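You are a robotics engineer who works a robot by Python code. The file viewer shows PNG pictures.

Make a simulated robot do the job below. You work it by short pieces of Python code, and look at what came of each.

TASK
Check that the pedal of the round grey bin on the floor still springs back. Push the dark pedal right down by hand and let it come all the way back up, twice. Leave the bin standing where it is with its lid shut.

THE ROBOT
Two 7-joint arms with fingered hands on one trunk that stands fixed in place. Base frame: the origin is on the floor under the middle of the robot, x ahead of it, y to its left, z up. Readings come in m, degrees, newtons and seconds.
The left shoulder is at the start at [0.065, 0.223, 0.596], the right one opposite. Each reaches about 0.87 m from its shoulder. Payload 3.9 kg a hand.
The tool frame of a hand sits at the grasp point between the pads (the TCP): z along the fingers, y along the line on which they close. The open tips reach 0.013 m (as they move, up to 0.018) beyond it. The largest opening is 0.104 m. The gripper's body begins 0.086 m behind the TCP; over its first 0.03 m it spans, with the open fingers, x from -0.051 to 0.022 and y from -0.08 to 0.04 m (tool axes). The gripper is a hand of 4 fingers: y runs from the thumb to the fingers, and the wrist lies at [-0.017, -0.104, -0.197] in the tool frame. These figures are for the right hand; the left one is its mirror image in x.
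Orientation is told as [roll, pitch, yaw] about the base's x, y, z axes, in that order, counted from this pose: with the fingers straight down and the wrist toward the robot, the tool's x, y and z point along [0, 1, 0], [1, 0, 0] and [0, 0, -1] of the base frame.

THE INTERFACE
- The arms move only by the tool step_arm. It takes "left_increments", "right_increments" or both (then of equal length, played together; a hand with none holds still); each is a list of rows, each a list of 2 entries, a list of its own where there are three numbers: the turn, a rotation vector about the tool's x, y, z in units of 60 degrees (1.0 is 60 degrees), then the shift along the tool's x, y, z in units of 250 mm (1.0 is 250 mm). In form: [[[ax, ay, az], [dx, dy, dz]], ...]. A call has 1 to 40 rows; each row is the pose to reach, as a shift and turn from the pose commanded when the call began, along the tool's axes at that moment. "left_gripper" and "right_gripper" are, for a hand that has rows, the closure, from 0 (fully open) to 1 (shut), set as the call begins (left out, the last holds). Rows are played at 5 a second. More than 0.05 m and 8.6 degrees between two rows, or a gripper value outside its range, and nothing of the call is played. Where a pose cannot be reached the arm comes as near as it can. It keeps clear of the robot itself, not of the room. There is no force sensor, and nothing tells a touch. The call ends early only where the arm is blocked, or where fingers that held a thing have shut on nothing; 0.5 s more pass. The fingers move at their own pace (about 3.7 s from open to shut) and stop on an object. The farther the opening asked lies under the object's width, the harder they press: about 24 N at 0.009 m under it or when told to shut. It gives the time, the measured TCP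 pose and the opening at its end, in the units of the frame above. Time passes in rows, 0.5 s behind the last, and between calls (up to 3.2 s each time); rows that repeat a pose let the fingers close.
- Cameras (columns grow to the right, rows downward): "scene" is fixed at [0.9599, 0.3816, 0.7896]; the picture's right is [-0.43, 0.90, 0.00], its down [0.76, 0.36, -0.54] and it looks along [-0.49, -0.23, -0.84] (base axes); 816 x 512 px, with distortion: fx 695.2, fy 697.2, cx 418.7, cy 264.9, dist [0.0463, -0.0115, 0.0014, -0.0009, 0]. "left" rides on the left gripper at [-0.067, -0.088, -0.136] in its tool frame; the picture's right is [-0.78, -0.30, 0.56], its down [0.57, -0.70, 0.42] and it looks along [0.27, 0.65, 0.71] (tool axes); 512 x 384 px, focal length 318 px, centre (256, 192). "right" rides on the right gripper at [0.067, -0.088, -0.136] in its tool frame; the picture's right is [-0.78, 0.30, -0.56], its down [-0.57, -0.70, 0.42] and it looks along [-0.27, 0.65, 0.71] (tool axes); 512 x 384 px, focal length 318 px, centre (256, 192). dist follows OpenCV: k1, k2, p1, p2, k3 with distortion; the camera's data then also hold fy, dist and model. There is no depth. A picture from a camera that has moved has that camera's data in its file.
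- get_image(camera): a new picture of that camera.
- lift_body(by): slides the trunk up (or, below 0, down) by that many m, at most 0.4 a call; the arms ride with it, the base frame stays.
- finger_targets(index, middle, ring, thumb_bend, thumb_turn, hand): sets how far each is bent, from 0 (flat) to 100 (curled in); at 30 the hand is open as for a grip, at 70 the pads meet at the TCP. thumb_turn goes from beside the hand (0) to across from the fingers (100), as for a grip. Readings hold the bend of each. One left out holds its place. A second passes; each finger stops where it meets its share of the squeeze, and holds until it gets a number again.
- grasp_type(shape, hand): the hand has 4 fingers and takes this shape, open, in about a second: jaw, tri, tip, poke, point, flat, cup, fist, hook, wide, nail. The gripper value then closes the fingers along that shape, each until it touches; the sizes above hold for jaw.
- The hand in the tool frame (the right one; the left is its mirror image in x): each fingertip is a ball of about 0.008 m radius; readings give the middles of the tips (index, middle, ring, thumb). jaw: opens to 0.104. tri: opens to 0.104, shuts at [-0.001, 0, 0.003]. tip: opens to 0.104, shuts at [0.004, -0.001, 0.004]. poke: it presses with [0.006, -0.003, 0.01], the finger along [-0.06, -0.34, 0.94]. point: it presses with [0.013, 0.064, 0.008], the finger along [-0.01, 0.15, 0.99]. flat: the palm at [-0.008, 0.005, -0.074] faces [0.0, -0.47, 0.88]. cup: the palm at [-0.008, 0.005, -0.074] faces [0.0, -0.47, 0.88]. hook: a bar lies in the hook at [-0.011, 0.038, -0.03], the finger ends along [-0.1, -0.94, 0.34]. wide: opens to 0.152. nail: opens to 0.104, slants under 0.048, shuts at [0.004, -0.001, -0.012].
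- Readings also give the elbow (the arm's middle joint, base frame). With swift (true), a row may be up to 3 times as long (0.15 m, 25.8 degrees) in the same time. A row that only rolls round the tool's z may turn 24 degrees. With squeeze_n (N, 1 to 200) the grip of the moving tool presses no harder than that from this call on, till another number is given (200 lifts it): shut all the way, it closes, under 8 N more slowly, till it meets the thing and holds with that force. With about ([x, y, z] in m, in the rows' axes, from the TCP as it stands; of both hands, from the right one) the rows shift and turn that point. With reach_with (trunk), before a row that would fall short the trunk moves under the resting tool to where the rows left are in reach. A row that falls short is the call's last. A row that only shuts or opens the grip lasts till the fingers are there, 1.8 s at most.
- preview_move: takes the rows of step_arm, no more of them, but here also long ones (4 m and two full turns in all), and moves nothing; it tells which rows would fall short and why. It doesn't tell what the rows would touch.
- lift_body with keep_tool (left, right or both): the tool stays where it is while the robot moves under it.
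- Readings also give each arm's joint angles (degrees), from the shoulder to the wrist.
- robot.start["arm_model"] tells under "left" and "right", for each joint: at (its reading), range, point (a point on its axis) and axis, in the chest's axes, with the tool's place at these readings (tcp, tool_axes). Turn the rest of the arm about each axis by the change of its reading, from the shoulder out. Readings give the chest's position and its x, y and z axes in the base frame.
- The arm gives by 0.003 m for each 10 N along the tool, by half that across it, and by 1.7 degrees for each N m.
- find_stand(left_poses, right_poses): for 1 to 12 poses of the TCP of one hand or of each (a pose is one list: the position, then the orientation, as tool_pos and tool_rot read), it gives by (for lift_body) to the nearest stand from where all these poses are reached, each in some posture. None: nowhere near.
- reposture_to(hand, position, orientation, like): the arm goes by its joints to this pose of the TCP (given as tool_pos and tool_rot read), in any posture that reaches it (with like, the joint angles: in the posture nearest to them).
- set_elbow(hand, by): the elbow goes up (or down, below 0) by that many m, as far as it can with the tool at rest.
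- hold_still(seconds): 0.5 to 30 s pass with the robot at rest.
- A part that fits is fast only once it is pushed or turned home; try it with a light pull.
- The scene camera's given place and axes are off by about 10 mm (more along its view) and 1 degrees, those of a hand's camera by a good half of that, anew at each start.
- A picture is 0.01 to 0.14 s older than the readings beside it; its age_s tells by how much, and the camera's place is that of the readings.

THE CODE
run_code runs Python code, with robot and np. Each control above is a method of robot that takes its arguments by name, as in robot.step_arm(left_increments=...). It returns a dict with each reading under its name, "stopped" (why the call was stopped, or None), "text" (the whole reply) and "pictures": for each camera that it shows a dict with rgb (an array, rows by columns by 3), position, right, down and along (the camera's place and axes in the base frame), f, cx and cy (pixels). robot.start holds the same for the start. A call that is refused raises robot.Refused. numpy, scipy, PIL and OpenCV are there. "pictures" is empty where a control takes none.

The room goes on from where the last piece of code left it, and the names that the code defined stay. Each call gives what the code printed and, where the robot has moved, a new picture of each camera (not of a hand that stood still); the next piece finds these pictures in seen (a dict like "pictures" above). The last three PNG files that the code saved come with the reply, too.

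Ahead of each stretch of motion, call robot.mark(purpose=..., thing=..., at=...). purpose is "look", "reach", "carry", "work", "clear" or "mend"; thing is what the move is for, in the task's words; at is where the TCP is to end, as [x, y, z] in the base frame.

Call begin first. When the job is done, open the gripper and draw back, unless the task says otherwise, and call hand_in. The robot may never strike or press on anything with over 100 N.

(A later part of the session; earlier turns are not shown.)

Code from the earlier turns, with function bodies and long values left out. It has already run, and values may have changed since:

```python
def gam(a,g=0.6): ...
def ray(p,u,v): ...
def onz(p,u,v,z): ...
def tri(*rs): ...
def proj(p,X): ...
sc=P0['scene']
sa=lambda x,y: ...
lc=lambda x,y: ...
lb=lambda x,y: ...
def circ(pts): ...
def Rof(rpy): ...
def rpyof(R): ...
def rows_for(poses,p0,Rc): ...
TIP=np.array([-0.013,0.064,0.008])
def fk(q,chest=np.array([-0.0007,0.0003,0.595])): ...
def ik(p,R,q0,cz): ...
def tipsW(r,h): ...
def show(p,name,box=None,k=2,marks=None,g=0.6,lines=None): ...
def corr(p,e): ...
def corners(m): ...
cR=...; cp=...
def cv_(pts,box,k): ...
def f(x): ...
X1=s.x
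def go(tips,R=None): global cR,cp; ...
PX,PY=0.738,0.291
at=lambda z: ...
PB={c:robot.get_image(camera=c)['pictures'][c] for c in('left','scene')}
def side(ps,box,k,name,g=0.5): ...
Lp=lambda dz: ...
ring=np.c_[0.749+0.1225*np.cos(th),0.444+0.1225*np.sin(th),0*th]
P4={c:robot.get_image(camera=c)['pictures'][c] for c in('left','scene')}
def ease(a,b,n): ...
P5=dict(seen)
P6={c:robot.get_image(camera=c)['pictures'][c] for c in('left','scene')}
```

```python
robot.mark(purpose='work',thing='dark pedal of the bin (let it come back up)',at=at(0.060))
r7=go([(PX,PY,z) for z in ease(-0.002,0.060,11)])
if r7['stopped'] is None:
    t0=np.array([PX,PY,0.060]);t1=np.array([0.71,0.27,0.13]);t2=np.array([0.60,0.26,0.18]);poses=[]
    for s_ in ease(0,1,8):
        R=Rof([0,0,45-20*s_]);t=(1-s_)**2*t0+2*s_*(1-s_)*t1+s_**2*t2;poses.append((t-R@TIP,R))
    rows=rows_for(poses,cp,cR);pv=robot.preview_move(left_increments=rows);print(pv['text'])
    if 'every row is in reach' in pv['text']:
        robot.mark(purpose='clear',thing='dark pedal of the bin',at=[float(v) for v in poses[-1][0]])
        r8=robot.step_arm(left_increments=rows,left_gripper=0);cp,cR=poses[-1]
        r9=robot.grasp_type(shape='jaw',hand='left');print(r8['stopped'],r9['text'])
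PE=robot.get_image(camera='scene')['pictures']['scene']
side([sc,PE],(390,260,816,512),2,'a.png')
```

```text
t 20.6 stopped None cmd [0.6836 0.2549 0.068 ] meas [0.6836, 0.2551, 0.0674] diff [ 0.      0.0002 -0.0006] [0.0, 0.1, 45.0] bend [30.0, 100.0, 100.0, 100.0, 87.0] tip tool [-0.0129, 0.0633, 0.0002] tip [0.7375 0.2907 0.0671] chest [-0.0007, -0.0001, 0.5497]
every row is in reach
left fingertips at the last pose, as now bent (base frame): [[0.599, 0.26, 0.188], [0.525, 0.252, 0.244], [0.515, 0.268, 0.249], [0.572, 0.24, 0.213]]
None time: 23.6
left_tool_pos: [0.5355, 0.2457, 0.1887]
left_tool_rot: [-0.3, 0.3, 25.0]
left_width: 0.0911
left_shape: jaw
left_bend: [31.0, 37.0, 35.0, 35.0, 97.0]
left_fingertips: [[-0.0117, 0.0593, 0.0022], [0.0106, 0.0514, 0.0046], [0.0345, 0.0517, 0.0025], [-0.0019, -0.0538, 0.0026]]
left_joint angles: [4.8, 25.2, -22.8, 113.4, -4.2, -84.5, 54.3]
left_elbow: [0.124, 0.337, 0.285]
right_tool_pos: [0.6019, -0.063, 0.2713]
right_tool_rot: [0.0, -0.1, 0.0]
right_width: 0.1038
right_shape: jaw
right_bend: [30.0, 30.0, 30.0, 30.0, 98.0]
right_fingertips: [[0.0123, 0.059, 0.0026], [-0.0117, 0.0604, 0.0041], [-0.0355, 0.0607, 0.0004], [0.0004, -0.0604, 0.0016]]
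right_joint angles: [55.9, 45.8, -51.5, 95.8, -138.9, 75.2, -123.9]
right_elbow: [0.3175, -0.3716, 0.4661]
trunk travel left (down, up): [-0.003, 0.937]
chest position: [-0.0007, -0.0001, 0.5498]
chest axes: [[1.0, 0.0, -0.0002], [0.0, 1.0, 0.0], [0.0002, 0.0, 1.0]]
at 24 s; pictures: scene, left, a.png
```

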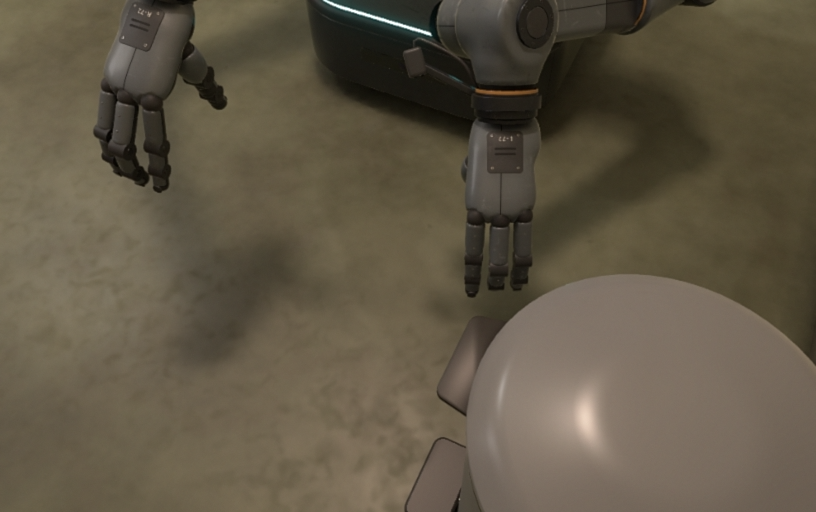

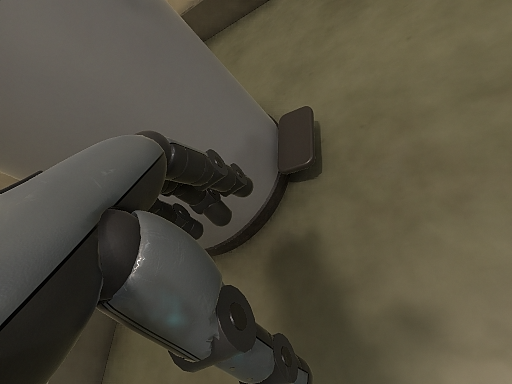

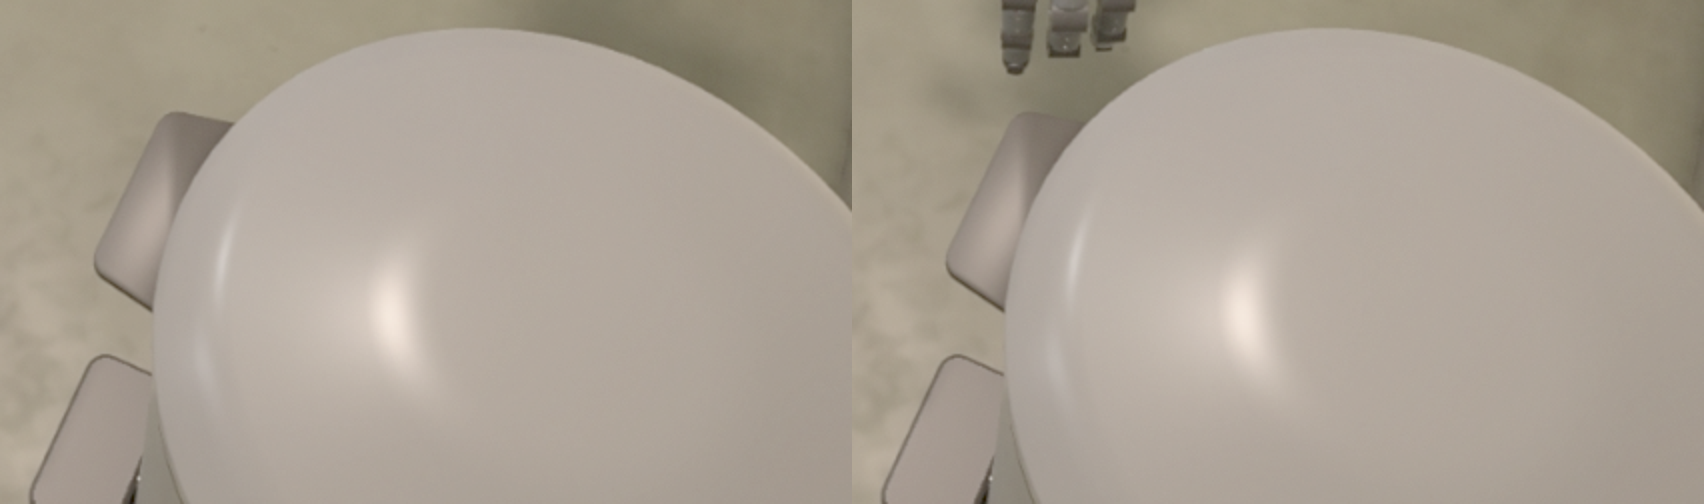

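Request:
hand_in()

```text
Handed in.
```

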